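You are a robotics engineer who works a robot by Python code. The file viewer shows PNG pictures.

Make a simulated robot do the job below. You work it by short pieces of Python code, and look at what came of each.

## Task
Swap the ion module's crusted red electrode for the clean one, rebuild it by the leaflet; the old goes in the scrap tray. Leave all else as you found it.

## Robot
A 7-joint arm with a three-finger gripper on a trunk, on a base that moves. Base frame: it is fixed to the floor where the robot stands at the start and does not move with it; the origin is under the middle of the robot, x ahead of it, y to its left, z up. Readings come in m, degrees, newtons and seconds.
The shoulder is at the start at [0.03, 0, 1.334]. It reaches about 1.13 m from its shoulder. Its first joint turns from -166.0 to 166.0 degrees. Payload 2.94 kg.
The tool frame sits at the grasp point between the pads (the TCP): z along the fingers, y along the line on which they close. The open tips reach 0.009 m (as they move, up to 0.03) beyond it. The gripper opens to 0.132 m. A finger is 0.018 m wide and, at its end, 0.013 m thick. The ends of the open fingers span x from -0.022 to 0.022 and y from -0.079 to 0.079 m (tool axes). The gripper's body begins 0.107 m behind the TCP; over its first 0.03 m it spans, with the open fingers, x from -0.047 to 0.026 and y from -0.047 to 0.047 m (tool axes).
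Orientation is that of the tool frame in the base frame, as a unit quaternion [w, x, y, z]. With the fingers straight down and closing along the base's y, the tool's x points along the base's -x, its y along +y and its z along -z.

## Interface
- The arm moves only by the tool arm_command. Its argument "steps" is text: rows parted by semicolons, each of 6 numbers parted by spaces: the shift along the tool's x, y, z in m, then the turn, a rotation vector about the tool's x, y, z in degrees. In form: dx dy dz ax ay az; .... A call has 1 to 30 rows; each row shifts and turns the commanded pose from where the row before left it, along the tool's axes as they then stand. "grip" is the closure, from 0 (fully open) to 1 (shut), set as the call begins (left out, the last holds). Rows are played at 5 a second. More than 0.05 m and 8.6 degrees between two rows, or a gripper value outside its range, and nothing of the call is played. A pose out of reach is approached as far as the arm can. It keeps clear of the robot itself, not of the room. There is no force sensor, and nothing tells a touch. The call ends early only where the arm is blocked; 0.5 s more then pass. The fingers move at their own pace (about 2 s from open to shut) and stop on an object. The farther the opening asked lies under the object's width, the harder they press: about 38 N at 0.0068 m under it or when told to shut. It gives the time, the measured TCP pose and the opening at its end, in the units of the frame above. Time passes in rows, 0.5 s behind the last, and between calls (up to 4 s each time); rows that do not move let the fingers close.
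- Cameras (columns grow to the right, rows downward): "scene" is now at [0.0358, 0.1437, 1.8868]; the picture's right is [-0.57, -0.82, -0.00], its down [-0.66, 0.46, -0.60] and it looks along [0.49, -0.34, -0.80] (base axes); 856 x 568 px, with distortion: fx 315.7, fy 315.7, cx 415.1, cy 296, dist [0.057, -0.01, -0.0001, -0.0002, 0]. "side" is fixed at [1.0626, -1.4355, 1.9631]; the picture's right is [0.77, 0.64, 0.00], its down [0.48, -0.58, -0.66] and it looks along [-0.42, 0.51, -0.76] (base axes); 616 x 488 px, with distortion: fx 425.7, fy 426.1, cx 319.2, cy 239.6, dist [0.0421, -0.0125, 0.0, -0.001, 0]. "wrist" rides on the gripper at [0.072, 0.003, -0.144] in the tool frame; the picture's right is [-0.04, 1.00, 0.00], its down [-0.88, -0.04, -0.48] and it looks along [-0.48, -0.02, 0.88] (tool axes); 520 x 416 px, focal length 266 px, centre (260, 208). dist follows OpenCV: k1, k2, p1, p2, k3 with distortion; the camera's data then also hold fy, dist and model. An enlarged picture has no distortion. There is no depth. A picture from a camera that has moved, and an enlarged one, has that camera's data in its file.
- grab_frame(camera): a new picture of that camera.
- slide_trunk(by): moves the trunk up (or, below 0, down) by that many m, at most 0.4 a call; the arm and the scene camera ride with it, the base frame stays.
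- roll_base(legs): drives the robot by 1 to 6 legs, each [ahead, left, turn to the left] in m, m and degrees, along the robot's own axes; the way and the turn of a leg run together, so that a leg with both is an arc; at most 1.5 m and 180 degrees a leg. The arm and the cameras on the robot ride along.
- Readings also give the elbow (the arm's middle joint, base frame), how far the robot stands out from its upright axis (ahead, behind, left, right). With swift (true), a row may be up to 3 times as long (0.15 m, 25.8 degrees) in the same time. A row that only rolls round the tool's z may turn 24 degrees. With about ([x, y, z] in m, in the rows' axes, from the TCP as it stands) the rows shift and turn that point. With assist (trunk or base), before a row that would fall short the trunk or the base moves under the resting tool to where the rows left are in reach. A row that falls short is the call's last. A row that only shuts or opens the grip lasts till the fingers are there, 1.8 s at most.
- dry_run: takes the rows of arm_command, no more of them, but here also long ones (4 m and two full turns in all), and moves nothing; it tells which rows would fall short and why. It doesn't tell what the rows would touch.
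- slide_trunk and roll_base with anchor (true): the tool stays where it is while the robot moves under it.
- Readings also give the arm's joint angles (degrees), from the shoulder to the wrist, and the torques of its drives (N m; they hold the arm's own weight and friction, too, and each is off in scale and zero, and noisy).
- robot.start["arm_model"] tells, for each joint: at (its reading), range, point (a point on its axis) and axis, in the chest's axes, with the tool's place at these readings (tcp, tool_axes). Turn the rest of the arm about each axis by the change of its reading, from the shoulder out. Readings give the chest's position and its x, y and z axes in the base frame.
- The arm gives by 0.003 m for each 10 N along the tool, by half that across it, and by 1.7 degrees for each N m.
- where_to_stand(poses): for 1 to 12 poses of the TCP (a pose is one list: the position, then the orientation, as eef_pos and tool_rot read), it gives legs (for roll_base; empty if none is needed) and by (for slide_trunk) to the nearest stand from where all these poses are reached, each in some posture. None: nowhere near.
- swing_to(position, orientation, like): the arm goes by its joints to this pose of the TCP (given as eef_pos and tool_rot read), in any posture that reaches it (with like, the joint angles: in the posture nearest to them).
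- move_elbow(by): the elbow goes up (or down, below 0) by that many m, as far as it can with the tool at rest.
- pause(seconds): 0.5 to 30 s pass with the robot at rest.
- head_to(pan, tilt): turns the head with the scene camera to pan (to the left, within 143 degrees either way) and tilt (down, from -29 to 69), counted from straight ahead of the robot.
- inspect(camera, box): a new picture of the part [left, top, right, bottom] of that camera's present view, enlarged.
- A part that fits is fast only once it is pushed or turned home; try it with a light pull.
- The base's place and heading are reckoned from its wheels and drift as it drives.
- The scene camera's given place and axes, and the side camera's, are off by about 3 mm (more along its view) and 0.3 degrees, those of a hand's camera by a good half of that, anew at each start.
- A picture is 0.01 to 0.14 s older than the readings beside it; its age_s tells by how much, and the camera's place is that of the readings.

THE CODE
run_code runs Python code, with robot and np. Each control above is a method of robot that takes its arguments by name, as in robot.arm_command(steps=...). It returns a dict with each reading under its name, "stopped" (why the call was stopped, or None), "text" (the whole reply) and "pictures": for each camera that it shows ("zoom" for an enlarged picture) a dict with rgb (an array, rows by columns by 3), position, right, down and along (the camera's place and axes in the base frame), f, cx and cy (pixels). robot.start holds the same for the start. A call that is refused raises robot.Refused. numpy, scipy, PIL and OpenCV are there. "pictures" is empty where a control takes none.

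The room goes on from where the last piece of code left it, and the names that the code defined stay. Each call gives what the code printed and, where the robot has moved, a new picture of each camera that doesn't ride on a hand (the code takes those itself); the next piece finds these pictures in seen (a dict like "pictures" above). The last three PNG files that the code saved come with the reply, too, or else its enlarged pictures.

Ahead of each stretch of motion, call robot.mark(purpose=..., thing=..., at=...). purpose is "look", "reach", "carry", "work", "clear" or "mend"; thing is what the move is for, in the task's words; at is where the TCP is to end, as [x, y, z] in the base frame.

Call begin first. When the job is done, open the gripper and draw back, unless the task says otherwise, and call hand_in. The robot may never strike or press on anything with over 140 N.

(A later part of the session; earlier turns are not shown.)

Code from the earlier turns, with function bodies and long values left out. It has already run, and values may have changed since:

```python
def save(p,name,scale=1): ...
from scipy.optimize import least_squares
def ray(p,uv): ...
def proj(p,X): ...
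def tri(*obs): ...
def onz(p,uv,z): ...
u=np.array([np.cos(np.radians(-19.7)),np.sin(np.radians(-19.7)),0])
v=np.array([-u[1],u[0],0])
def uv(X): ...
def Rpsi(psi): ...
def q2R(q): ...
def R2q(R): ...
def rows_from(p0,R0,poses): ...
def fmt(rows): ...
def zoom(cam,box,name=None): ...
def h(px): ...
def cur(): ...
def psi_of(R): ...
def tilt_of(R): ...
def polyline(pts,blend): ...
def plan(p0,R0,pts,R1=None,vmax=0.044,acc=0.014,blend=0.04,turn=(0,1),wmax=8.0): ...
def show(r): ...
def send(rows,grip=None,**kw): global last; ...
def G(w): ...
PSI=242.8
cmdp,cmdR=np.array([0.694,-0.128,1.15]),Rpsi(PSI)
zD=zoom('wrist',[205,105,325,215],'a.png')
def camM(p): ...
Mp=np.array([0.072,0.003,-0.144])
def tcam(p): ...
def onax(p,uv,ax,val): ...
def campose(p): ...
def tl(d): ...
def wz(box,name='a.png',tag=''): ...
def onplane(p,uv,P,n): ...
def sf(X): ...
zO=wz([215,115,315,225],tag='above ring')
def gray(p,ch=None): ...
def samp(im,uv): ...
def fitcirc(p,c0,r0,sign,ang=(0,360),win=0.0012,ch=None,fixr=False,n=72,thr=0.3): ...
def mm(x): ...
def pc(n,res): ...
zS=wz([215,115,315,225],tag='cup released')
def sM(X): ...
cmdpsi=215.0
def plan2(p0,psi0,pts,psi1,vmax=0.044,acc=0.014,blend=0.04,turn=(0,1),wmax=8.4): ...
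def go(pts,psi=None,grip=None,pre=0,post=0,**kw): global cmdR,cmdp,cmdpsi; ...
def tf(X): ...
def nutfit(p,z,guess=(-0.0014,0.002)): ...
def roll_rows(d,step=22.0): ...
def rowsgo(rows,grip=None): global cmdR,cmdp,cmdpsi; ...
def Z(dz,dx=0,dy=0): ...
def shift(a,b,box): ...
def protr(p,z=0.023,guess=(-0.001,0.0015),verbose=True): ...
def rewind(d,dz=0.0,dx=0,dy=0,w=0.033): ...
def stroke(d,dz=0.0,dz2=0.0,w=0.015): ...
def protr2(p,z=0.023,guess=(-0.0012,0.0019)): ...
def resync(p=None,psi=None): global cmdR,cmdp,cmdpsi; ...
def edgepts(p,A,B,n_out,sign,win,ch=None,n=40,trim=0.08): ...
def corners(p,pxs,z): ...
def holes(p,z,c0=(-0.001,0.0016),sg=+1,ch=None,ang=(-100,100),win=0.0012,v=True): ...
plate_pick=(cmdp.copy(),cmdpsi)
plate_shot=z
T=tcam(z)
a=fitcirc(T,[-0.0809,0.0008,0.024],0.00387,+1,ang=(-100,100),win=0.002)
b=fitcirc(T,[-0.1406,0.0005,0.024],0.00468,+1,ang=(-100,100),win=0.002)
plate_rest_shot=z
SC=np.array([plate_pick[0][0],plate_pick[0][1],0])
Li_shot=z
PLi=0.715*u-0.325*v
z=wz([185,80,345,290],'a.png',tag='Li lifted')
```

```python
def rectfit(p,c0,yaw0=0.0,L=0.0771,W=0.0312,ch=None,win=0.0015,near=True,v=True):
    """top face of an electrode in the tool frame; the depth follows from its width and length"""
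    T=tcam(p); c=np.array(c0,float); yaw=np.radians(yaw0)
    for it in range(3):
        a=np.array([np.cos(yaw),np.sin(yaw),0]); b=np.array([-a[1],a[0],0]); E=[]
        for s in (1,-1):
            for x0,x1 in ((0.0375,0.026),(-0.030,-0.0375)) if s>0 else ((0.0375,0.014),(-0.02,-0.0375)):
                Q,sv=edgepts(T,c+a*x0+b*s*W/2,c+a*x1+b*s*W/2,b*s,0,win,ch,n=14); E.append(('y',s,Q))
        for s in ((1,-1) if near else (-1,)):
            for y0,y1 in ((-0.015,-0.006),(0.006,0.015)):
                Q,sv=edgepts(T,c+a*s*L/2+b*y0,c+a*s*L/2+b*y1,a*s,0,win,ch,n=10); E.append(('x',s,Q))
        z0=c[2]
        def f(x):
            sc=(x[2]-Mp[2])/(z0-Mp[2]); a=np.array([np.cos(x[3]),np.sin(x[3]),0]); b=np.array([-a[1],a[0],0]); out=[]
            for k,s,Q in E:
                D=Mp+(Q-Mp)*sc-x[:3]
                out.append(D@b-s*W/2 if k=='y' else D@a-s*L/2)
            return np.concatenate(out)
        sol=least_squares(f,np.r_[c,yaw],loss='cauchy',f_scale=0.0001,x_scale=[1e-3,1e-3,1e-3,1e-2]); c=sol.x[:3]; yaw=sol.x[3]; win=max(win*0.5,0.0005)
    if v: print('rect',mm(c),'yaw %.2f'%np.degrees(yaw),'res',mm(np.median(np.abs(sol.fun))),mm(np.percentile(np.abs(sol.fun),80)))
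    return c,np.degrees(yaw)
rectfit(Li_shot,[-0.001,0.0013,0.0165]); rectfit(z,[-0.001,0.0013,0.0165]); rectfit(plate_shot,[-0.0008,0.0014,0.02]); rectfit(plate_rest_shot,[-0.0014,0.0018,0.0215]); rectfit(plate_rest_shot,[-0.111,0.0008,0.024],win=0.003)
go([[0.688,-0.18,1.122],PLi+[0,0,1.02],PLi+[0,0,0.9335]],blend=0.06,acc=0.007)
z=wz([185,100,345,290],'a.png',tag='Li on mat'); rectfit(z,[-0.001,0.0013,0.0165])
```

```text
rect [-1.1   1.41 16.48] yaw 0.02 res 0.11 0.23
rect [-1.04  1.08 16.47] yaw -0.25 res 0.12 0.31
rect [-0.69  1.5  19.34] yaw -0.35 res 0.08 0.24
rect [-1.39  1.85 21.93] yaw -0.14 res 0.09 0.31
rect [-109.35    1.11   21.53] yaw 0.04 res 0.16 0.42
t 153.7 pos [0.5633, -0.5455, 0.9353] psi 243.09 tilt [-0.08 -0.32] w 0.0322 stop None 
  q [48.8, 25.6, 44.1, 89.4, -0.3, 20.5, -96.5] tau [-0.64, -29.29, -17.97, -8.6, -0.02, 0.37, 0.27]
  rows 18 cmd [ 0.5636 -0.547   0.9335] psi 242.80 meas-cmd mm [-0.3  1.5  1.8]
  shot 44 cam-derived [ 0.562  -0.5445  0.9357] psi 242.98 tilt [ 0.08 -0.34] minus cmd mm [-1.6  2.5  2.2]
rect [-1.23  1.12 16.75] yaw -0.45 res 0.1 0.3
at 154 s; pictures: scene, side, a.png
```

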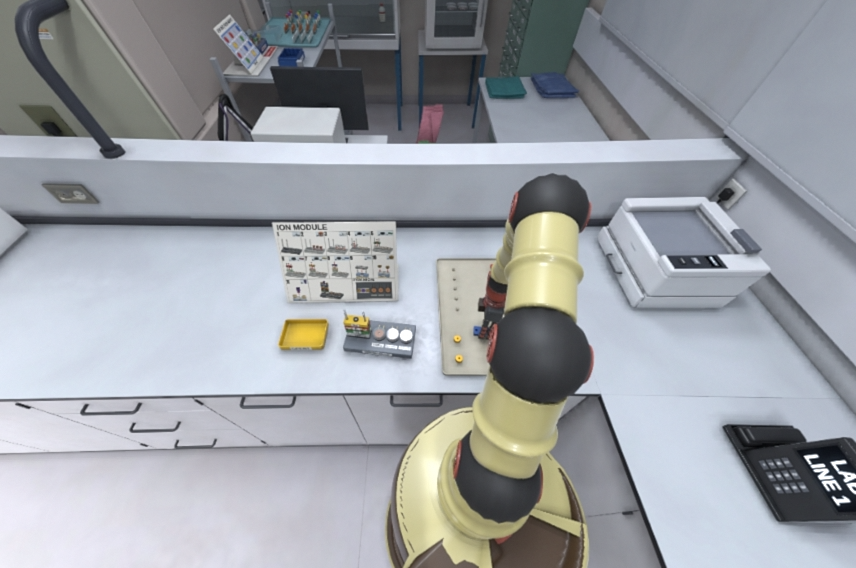

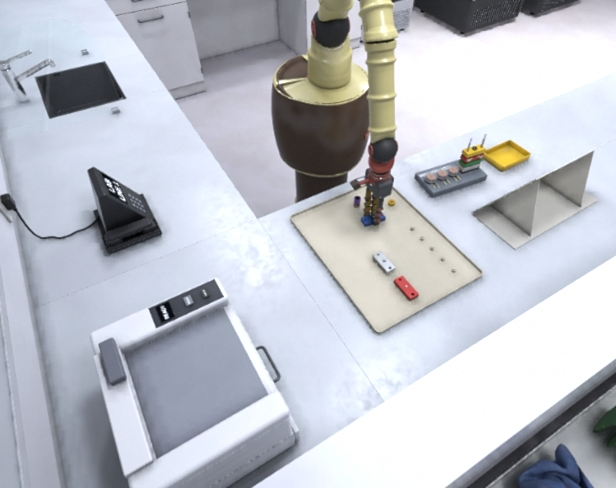

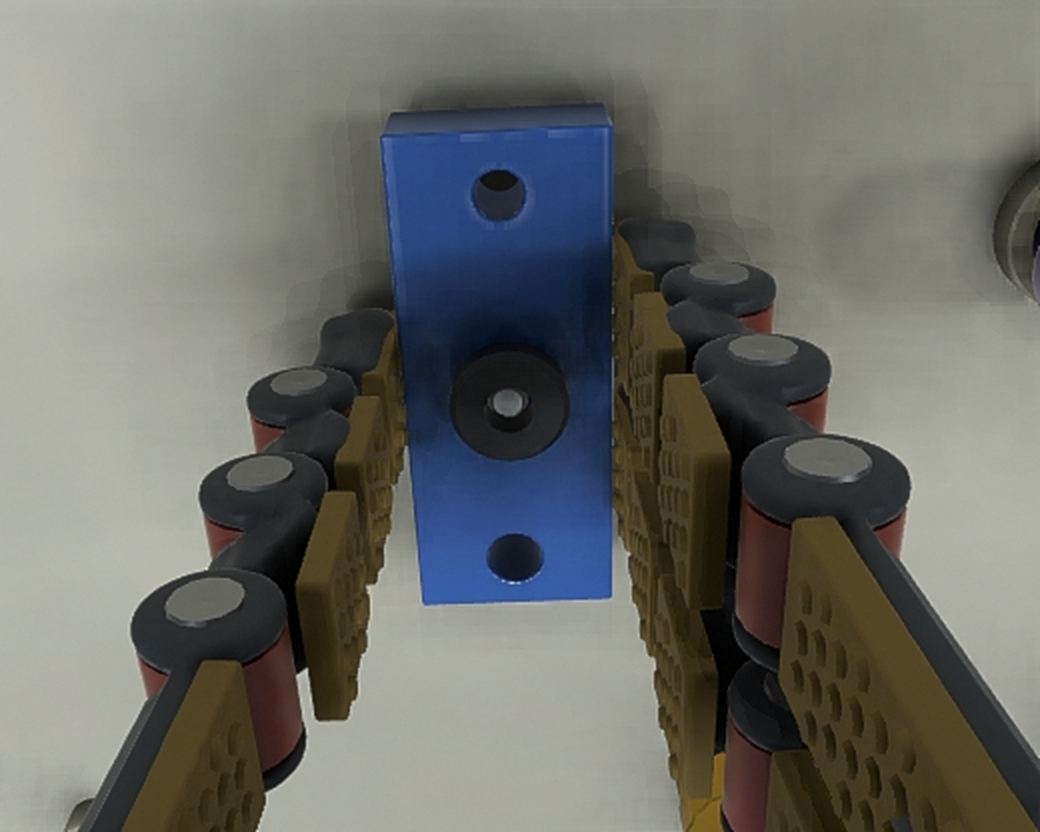

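```python
robot.mark(purpose='clear',thing='blue Li electrode',at=list(tl([0,0,-0.05])))
Li_rest=(cmdp.copy(),cmdpsi)
send([Z(0)],grip=G(0.046))
z=wz([185,100,345,290],'b.png',tag='Li released'); rectfit(z,[-0.001,0.0013,0.0165]); Li_rest_shot=z
SC=np.array([0.6966,-0.128,0])
robot.mark(purpose='reach',thing='yellow Na electrode',at=list(SC+[0,0,1.0345]))
go([tl([0,0,-0.07]),[0.665,-0.21,1.13],SC+[0,0,1.135],SC+[0,0,1.0345]],blend=0.05,acc=0.008)
z=wz([185,100,345,290],'a.png',tag='at Na open'); rectfit(z,[-0.001,0.0013,0.0165]); holes(z,0.0165)
```

```text
t 154.6 pos [0.5607, -0.5452, 0.9353] psi 243.03 tilt [-0.14 -0.22] w 0.0458 stop None 
  q [48.8, 25.7, 44.1, 89.4, -0.3, 20.5, -96.5] tau [-0.86, -31.16, -19.77, -9.38, 0.0, 0.3, 0.29]
  shot 45 cam-derived [ 0.5606 -0.5454  0.9342] psi 243.06 tilt [-0.08 -0.35] minus cmd mm [-3.   1.6  0.7]
rect [-1.4   0.86 15.56] yaw -0.14 res 0.14 0.27
t 159.4 pos [0.6953, -0.1259, 1.0326] psi 243.03 tilt [ 0.02 -0.26] w 0.0455 stop None 
  q [1.4, 22.6, 36.5, 86.3, -0.4, 34.3, -49.1] tau [0.26, -32.53, -21.79, -12.78, 0.17, 0.03, 0.13]
  rows 19 cmd [ 0.6966 -0.128   1.0345] psi 242.80 meas-cmd mm [-1.3  2.1 -1.9]
  shot 46 cam-derived [ 0.6928 -0.1249  1.0336] psi 242.98 tilt [-0.05 -0.31] minus cmd mm [-3.8  3.1 -0.9]
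rect [-0.01  2.05 12.37] yaw -0.29 res 0.09 0.2
holes dia 7.37 9.35 res 0.05 0.07 | at given z [-1.36  1.99 16.5 ] pitch 60.15 | scaled [-0.82  2.   15.31] yaw -0.18
at 159 s; pictures: scene, side, b.png, a.png
```

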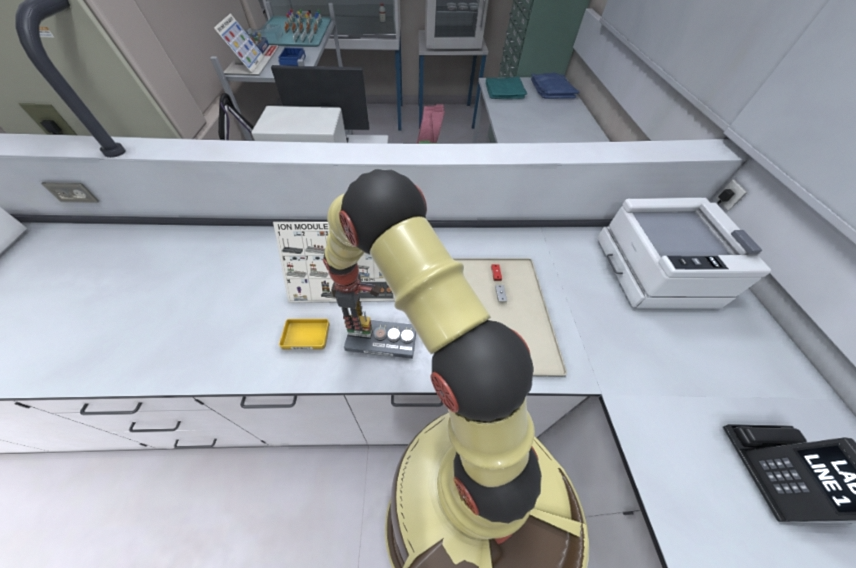

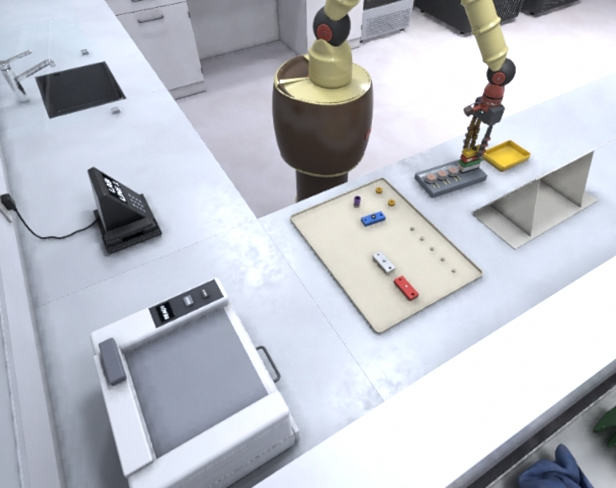

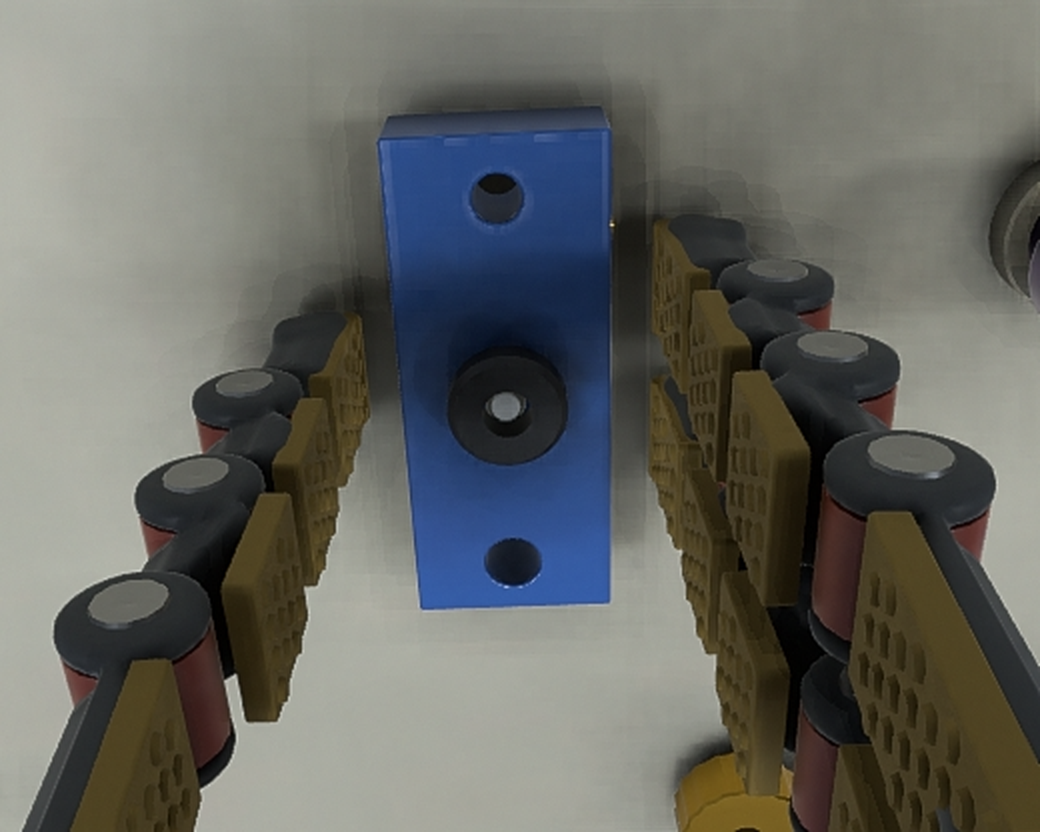

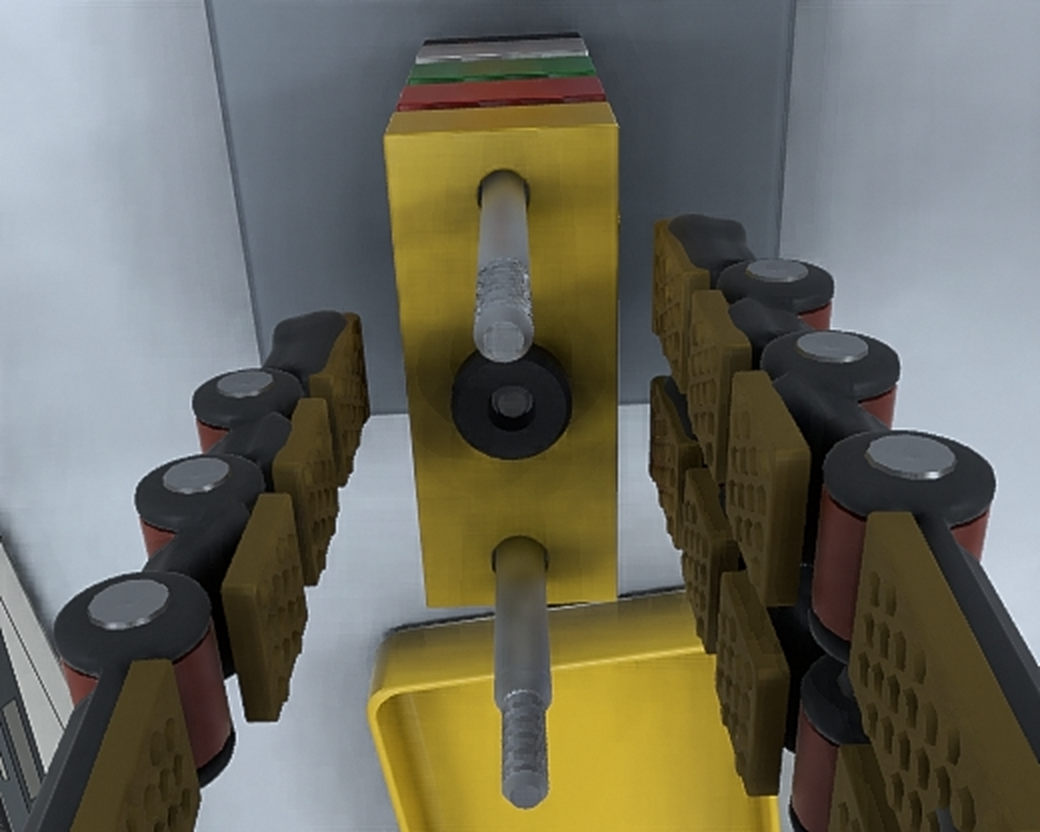

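```python
rowsgo([Z(-0.0015,0.0003,0.0006),Z(0),Z(0),Z(0)],grip=1.0)
z=wz([185,100,345,290],'c.png',tag='Na closed'); holes(z,0.016); rectfit(z,[-0.001,0.0013,0.0165]); Na_shot=z
Na_pick=(cmdp.copy(),cmdpsi)
PNa=0.79*u-0.318*v
robot.mark(purpose='carry',thing='yellow Na electrode',at=list(PNa+[0,0,0.934]))
go([[cmdp[0],cmdp[1],1.118]],acc=0.003,vmax=0.012)
z=wz([185,80,345,290],'a.png',tag='Na lifted'); holes(z,0.016); rectfit(z,[-0.001,0.0013,0.0165])
zs=zoom('side',[448,110,508,178],'b.png')
```

```text
t 160.3 pos [0.6933, -0.1261, 1.0364] psi 243.09 tilt [-0.02 -0.41] w 0.0318 stop None 
  q [1.3, 22.5, 36.5, 86.4, -0.6, 34.5, -48.8] tau [0.07, -30.76, -19.9, -12.5, 0.05, 0.21, 0.2]
  rows 4 cmd [ 0.6959 -0.128   1.036 ] psi 242.80 meas-cmd mm [-2.6  1.9  0.4] dpsi 0.29
  shot 47 cam-derived [ 0.6927 -0.1254  1.0354] psi 242.99 tilt [-0.11 -0.53] minus cmd mm [-3.2  2.5 -0.6]
holes dia 7.37 9.36 res 0.04 0.05 | at given z [-1.06  1.23 16.  ] pitch 59.37 | scaled [-1.46  1.22 16.88] yaw -0.07
rect [-0.65  1.32 13.94] yaw -0.17 res 0.07 0.2
t 163.2 pos [0.6918, -0.1256, 1.1183] psi 243.09 tilt [-0.17 -0.38] w 0.0318 stop None 
  q [1.4, 15.9, 33.1, 88.7, -0.4, 42.2, -49.1] tau [-0.55, -30.67, -22.35, -16.04, 0.17, 0.35, 0.22]
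  rows 10 cmd [ 0.6959 -0.128   1.118 ] psi 242.80 meas-cmd mm [-4.1  2.4  0.3]
  shot 48 cam-derived [ 0.6921 -0.1266  1.1185] psi 243.04 tilt [-0.13 -0.51] minus cmd mm [-3.8  1.4  0.5]
holes dia 7.26 9.04 res 0.06 0.07 | at given z [-1.06  1.2  16.  ] pitch 59.29 | scaled [-1.56  1.19 17.1 ] yaw -0.04
rect [-1.09  1.21 16.18] yaw -0.06 res 0.11 0.18
at 163 s; pictures: scene, side, c.png, a.png, b.png
```

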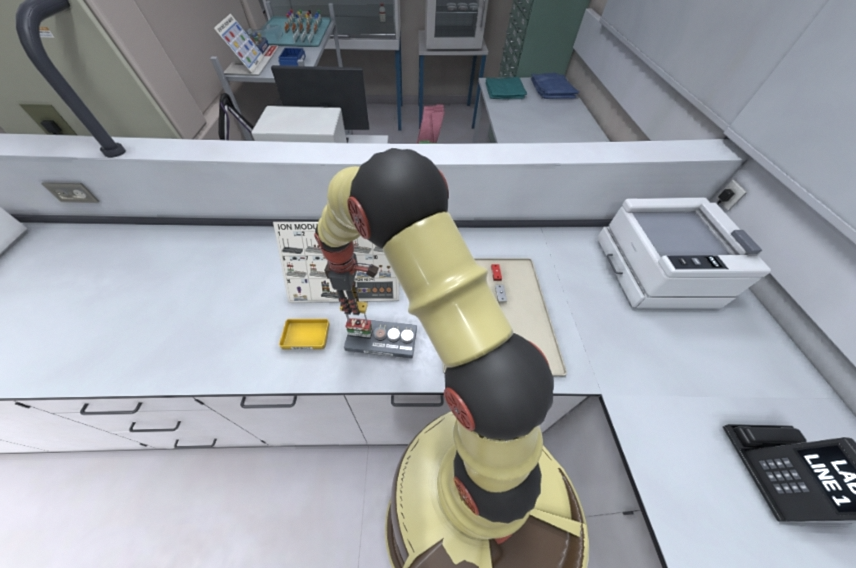

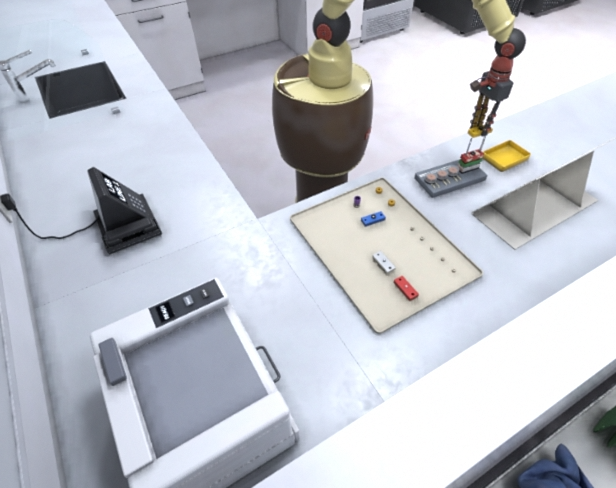

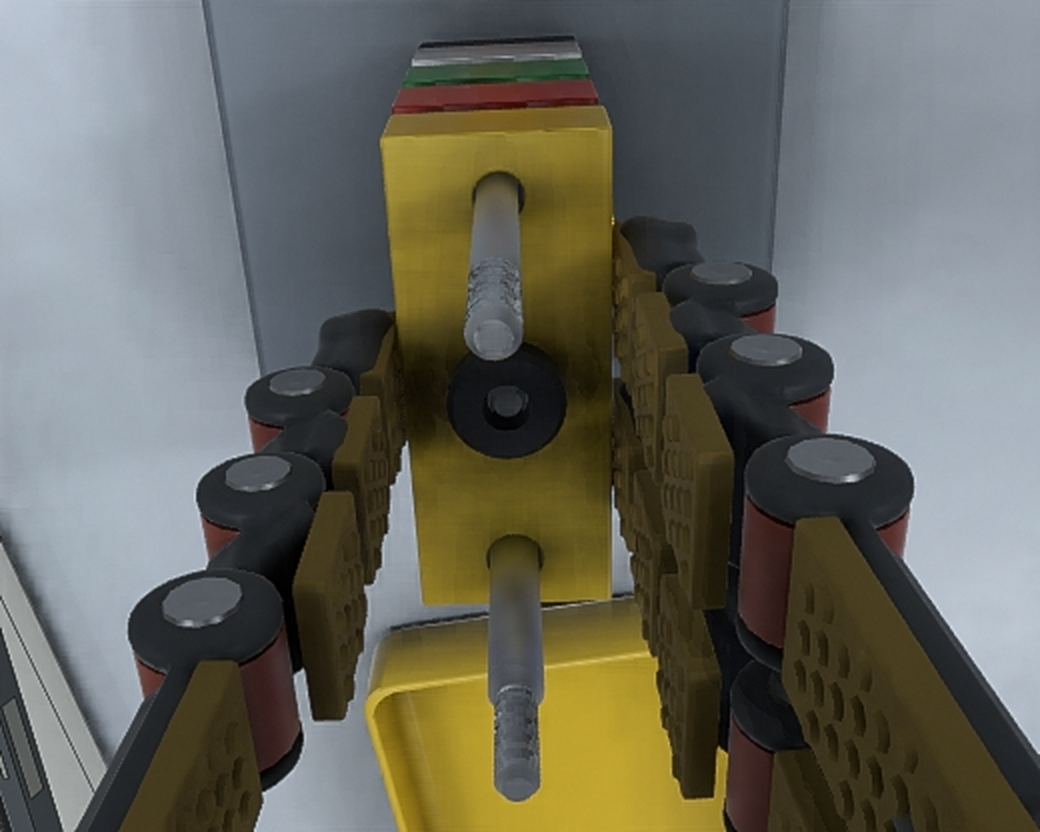

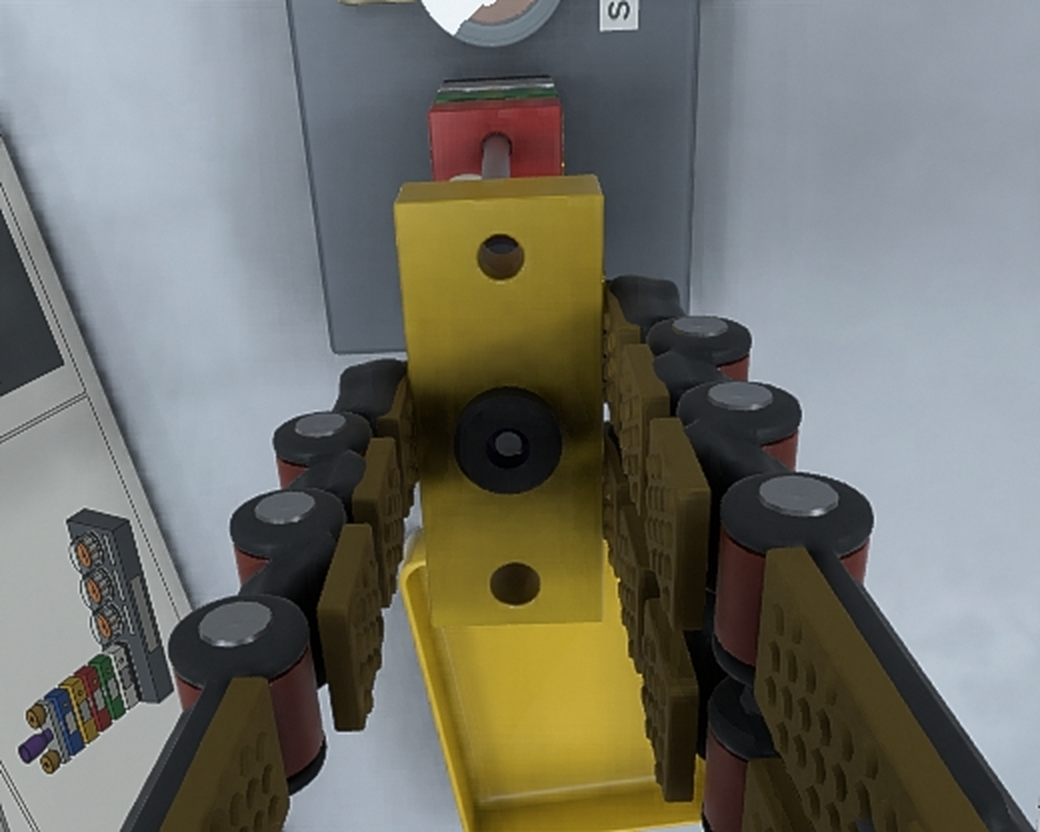

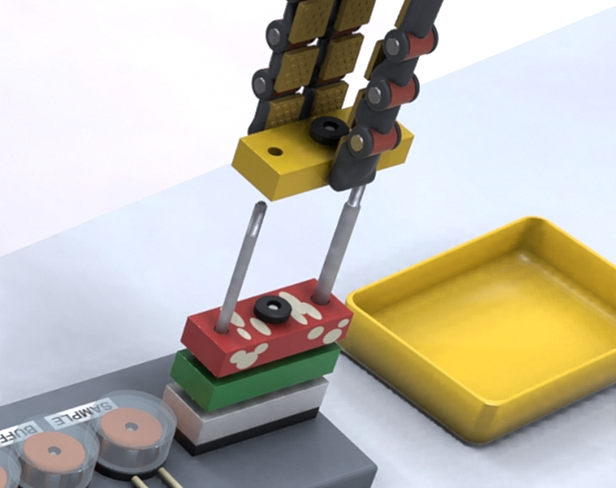

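```python
go([[0.688,-0.18,1.124],PNa+[0,0,1.02],PNa+[0,0,0.934]],blend=0.06,acc=0.007)
z=wz([185,100,345,290],'a.png',tag='Na on mat'); c_,y_=rectfit(z,[-0.001,0.0013,0.0165])
if abs(c_[2]-0.016)<0.003:
    robot.mark(purpose='clear',thing='yellow Na electrode',at=list(tl([0,0,-0.05])))
    Na_rest=(cmdp.copy(),cmdpsi)
    send([Z(0)],grip=G(0.042))
    z=wz([185,100,345,290],'a.png',tag='Na released'); rectfit(z,[-0.001,0.0013,0.0165]); Na_rest_shot=z
# fingertip depth against opening
for n,p,px in [('21.3',zO,(611,276)),('35.5',zS,(694,270)),('44.5',zD,(742,345))]:
    print(n,mm(onax(tcam(p),h(px),0,0.0205)))
for n,p,px in [('21.3',zO,(378,427)),('35.5',zS,(297,427)),('44.5',zD,(252,505))]:
    print(n,mm(onax(tcam(p),h(px),0,0.0075)))
zc=zoom('scene',[335,300,385,345],'b.png')
T=tcam(Li_rest_shot)
for zz_ in (0.009,0.010,0.011):
    pc('seal out',fitcirc(T,onz(T,h((508,409)),zz_),0.0083,+1,ang=(80,280),ch=(0,0,1))); pc('seal in',fitcirc(T,onz(T,h((508,412)),zz_),0.0034,0,ang=(100,260),win=0.0007))
```

```text
t 167.1 pos [0.6339, -0.5668, 0.9365] psi 243.03 tilt [-0.08 -0.31] w 0.0318 stop None 
  q [46.5, 33.2, 38.9, 80.0, -0.6, 27.4, -93.9] tau [-0.55, -32.57, -19.5, -11.46, 0.1, -0.06, 0.21]
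  rows 18 cmd [ 0.6366 -0.5657  0.934 ] psi 242.80 meas-cmd mm [-2.7 -1.1  2.5]
  shot 49 cam-derived [ 0.6329 -0.5655  0.936 ] psi 243.05 tilt [-0.12 -0.47] minus cmd mm [-3.7  0.2  2. ]
rect [-1.22  1.31 16.42] yaw -0.10 res 0.14 0.26
t 168.7 pos [0.633, -0.5647, 0.9356] psi 243.03 tilt [-0.08 -0.31] w 0.0421 stop None 
  q [46.3, 33.2, 39.0, 80.2, -0.2, 27.2, -94.1] tau [-0.67, -35.37, -20.26, -10.81, 0.07, 0.07, 0.3]
  shot 50 cam-derived [ 0.6345 -0.5626  0.9351] psi 243.01 tilt [ 0.04 -0.34] minus cmd mm [-2.1  3.1  1.1]
rect [ 0.03  0.73 15.65] yaw 0.31 res 0.14 0.29
21.3 [20.5  12.06 28.3 ]
35.5 [20.5  19.37 29.03]
44.5 [20.5  23.52 28.6 ]
21.3 [ 7.5  -9.23 28.13]
35.5 [  7.5  -16.67  28.99]
44.5 [  7.5  -20.77  28.85]
seal out c [-1.04  1.23  9.  ] dia 17.61 res 0.04
seal in c [-1.66  1.2   9.  ] dia 6.93 res 0.04
seal out c [-1.52  1.21 10.  ] dia 17.73 res 0.04
seal in c [-2.14  1.19 10.  ] dia 6.99 res 0.04
seal out c [-1.99  1.21 11.  ] dia 17.85 res 0.04
seal in c [-2.62  1.18 11.  ] dia 7.04 res 0.04
at 169 s; pictures: scene, side, a.png, b.png
```

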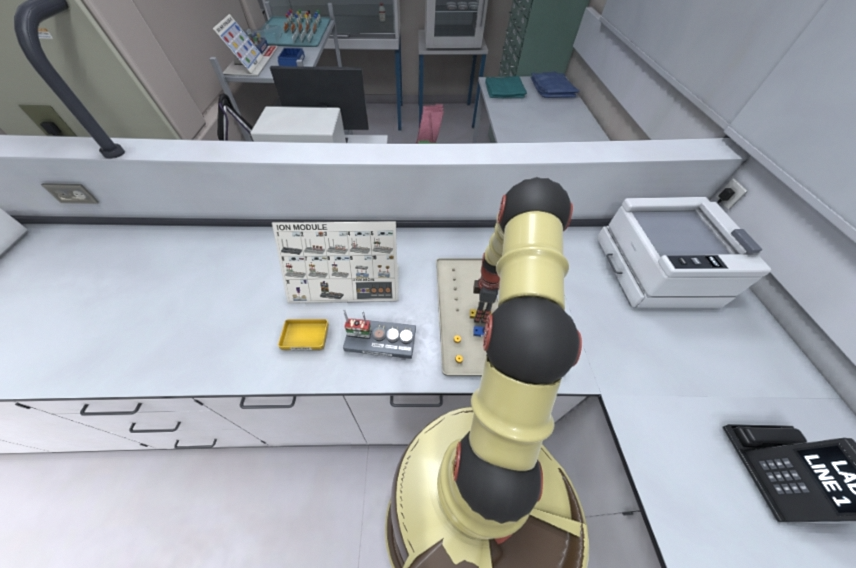

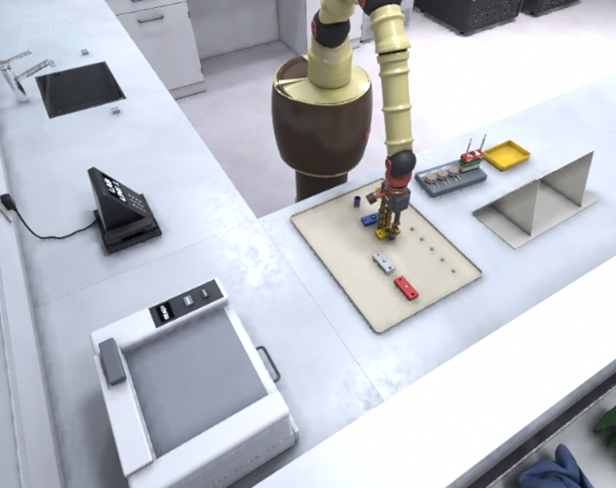

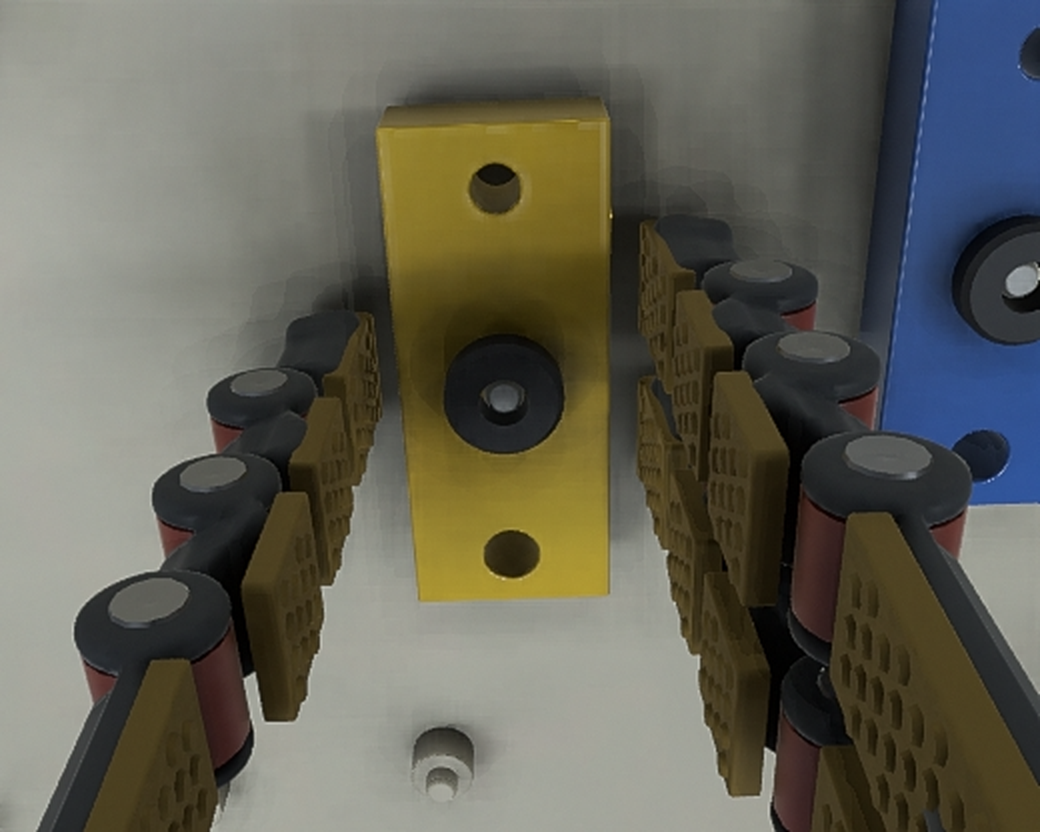

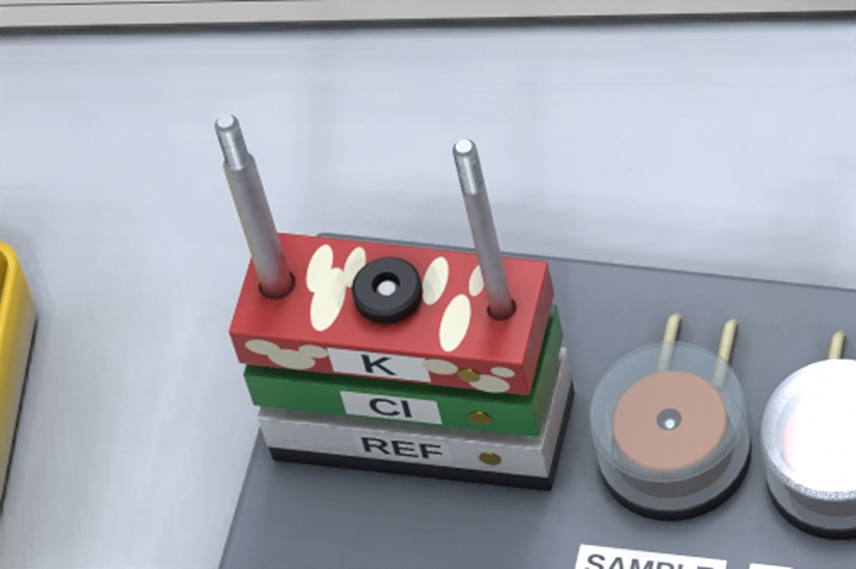

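```python
SC=np.array([0.6962,-0.128,0])
robot.mark(purpose='reach',thing='seal on the crusted electrode',at=list(SC+[0,0,1.029]))
poses=plan2(cmdp,cmdpsi,[tl([0,0,-0.07]),[0.675,-0.21,1.13],SC+[0,0,1.135],SC+[0,0,1.0305]],PSI,blend=0.05,acc=0.008)
rows=rows_from(cmdp,cmdR,poses); print(len(rows))
rowsgo(rows,grip=G(0.038))
z=wz([185,100,345,290],'a.png',tag='at seal open'); rectfit(z,[-0.001,0.0013,0.031]); holes(z,0.031)
zz=wz([230,150,300,220],'b.png')
```

```text
19
t 173.6 pos [0.6928, -0.1257, 1.0313] psi 243.03 tilt [-0.08 -0.31] w 0.0376 stop None 
  q [1.4, 22.9, 36.6, 86.3, -0.3, 34.0, -49.1] tau [-0.18, -32.18, -20.83, -12.96, 0.21, 0.08, 0.08]
  rows 19 cmd [ 0.6962 -0.128   1.0305] psi 242.80 meas-cmd mm [-3.4  2.3  0.8] dpsi 0.23
  shot 51 cam-derived [ 0.6938 -0.1252  1.0309] psi 243.03 tilt [-0.09 -0.25] minus cmd mm [-2.4  2.8  0.4]
rect [-0.48  0.79 34.21] yaw 0.01 res 0.14 0.25
holes dia 7.96 9.49 res 0.06 0.08 | at given z [ 0.62  0.77 31.  ] pitch 58.56 | scaled [-0.77  0.73 34.41] yaw -0.19
  shot 52 cam-derived [ 0.6938 -0.1252  1.0309] psi 243.03 tilt [-0.09 -0.25] minus cmd mm [-2.4  2.8  0.4]
at 174 s; pictures: scene, side, a.png, b.png
```

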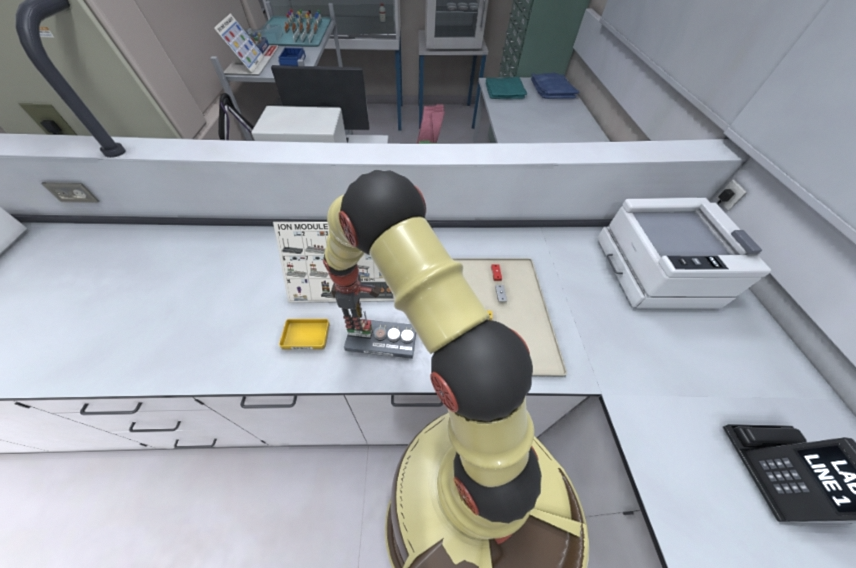

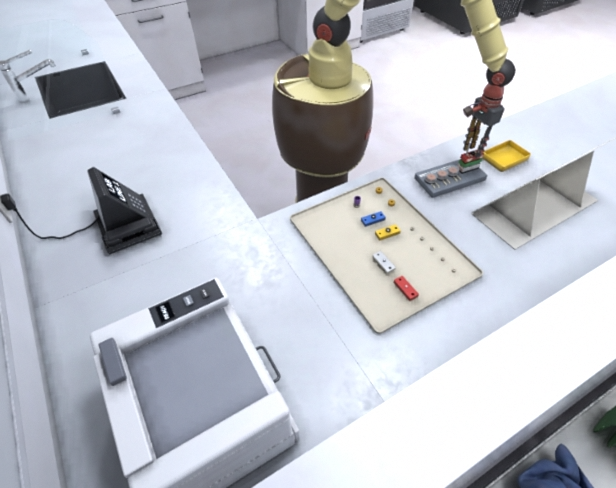

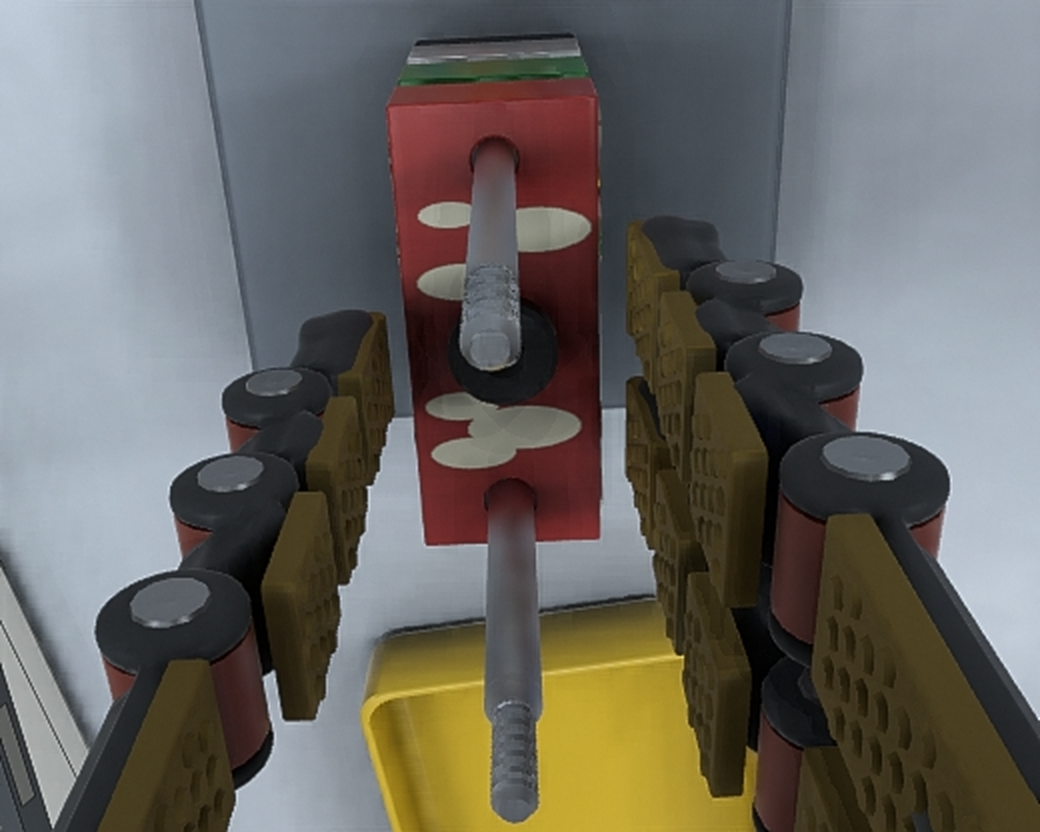

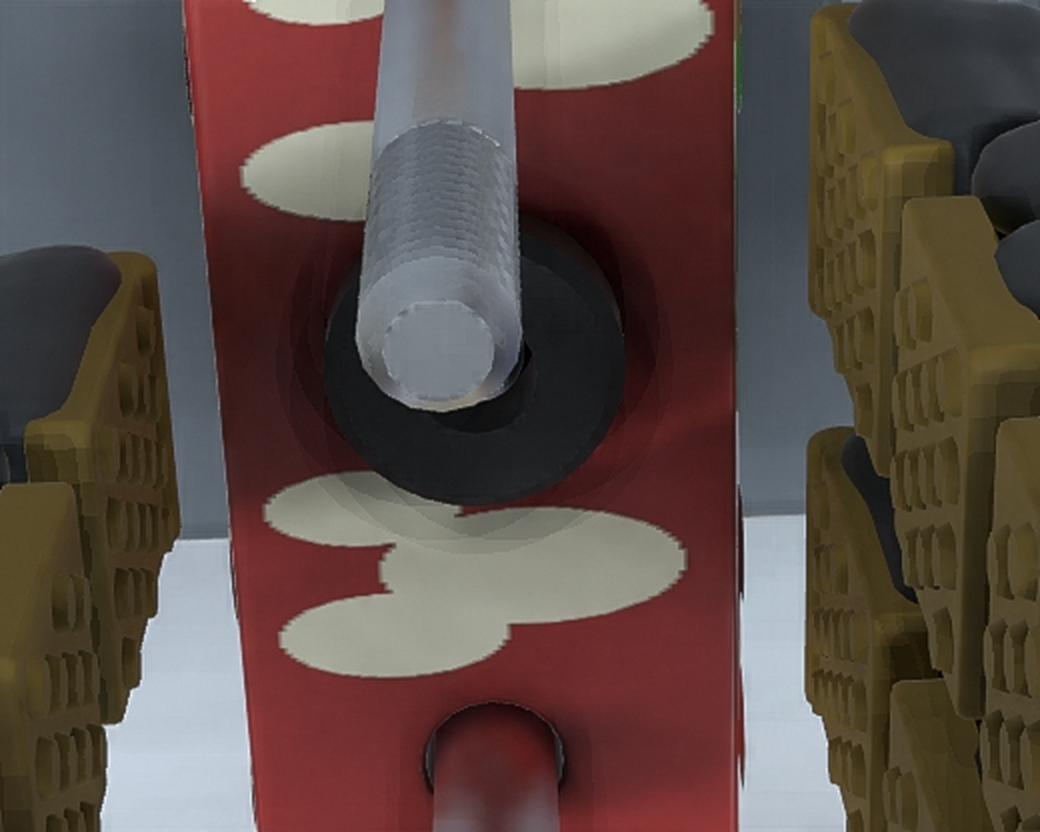

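```python
T=tcam(zz); res=fitcirc(T,[-0.0005,0.001,0.0285],0.00885,+1,ang=(70,290),ch=(1,0,0)); pc('seal',res)
dx,dy=res[0][0]+0.001,res[0][1]-0.0018; print(dx,dy)
assert abs(dx)<0.002 and abs(dy)<0.002
rowsgo([Z(0.0038,dx,dy),Z(0),Z(0),Z(0),Z(0)],grip=G(0.012))
z=wz([185,100,345,290],'a.png',tag='seal closed'); rectfit(z,[-0.001,0.0016,0.030]); holes(z,0.030)
zz=wz([230,150,300,220],'b.png'); T=tcam(zz); pc('seal',fitcirc(T,[-0.001,0.0018,0.0245],0.00885,+1,ang=(130,230),ch=(1,0,0),fixr=True))
seal_pick=(cmdp.copy(),cmdpsi)
zs=zoom('side',[452,135,492,178],'c.png')
```

```text
seal c [-0.26  0.71 28.5 ] dia 17.71 res 0.03
0.0007403188957882157 -0.0010894998226102046
t 175.4 pos [0.6934, -0.127, 1.0275] psi 243.03 tilt [-0.23 -0.28] w 0.017 stop None 
  q [1.5, 23.2, 36.7, 86.1, -0.4, 33.9, -49.2] tau [0.28, -33.5, -20.87, -12.68, 0.07, 0.26, 0.14]
  rows 5 cmd [ 0.6968 -0.1292  1.0267] psi 242.80 meas-cmd mm [-3.4  2.2  0.8] dpsi 0.23
  shot 53 cam-derived [ 0.6921 -0.1261  1.0282] psi 242.99 tilt [-0.16 -0.42] minus cmd mm [-4.8  3.1  1.5]
rect [-2.27  1.23 30.23] yaw -0.15 res 0.14 0.34
holes dia 8.0 9.63 res 0.06 0.09 | at given z [-2.34  1.61 30.  ] pitch 59.58 | scaled [-2.49  1.6  30.35] yaw -0.2
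  shot 54 cam-derived [ 0.6921 -0.1261  1.0282] psi 242.99 tilt [-0.16 -0.42] minus cmd mm [-4.8  3.1  1.5]
seal c [-1.84  2.12 24.5 ] dia 17.7 res 0.03
at 175 s; pictures: scene, side, a.png, b.png, c.png
```

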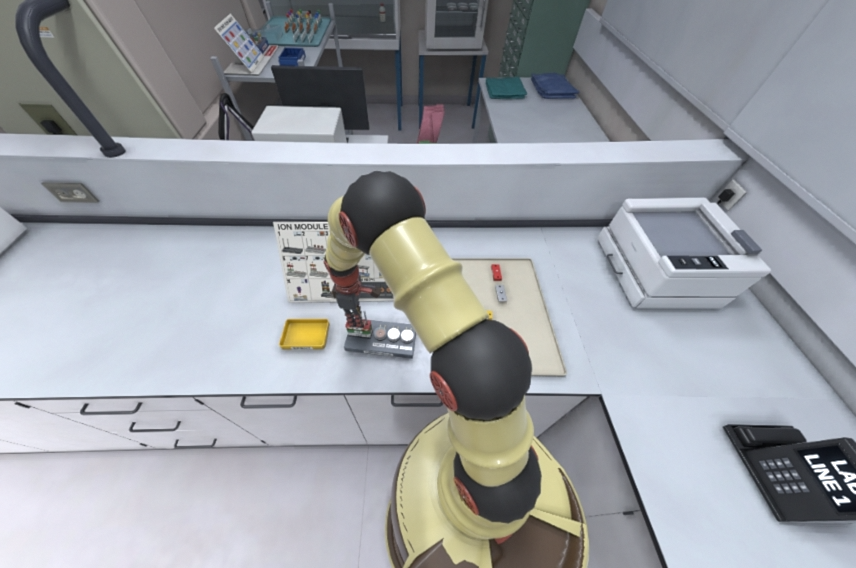

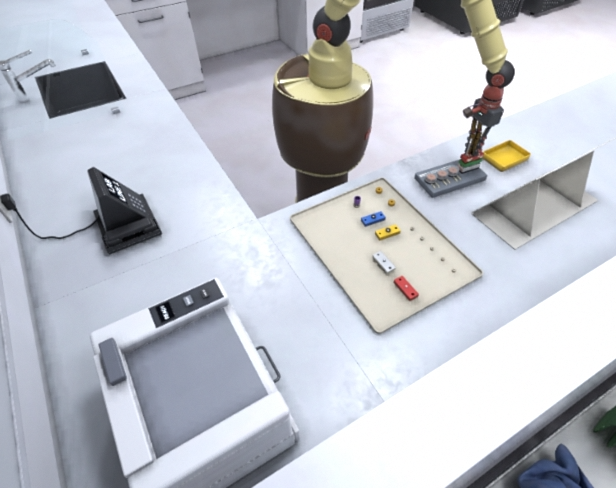

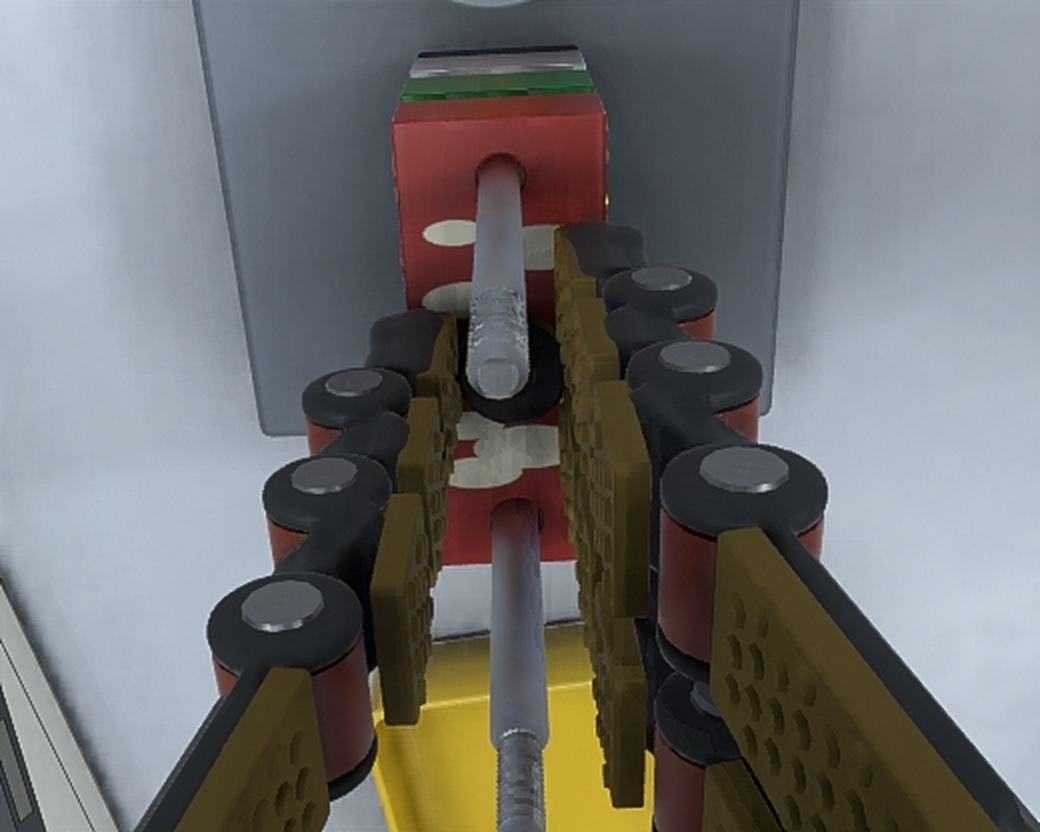

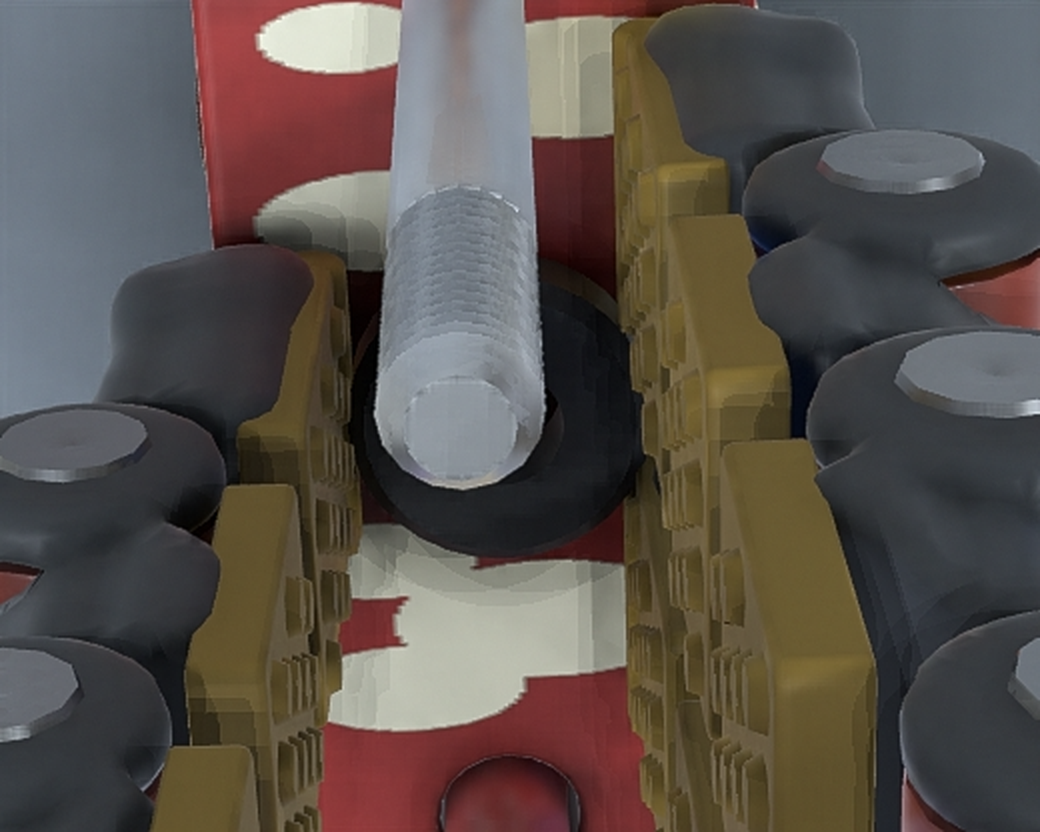

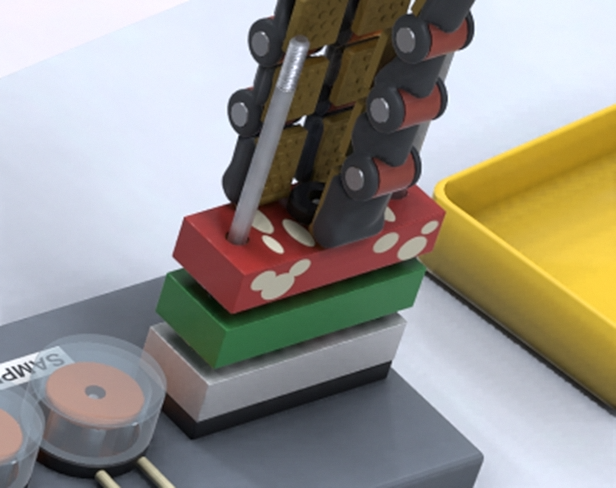

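```python
NEW=np.array([0.7984,-0.7191,0])
robot.mark(purpose='carry',thing='seal',at=list(NEW+[0,0,0.948]))
go([[cmdp[0],cmdp[1],1.116]],acc=0.004,vmax=0.02)
zz=wz([225,120,305,220],'a.png',tag='seal lifted'); T=tcam(zz); pc('seal',fitcirc(T,[-0.0018,0.002,0.0245],0.00885,+1,ang=(130,230),ch=(1,0,0),fixr=True))
pc('seal hole',fitcirc(T,[-0.0018,0.002,0.0245],0.0035,0,win=0.0008))
```

```text
t 177.5 pos [0.6946, -0.1266, 1.1178] psi 242.93 tilt [-0.08 -0.32] w 0.017 stop None 
  q [1.5, 16.3, 32.9, 88.4, -0.3, 42.3, -49.2] tau [0.13, -29.87, -21.6, -15.04, 0.02, 0.2, 0.31]
  rows 9 cmd [ 0.6968 -0.1292  1.116 ] psi 242.80 meas-cmd mm [-2.2  2.6  1.8]
  shot 55 cam-derived [ 0.6939 -0.1254  1.1186] psi 242.95 tilt [-0.18 -0.35] minus cmd mm [-3.   3.7  2.6]
seal c [-1.81  2.13 24.5 ] dia 17.7 res 0.03
seal hole c [-2.21  2.11 24.5 ] dia 7.39 res 0.02
at 178 s; pictures: scene, side, a.png
```

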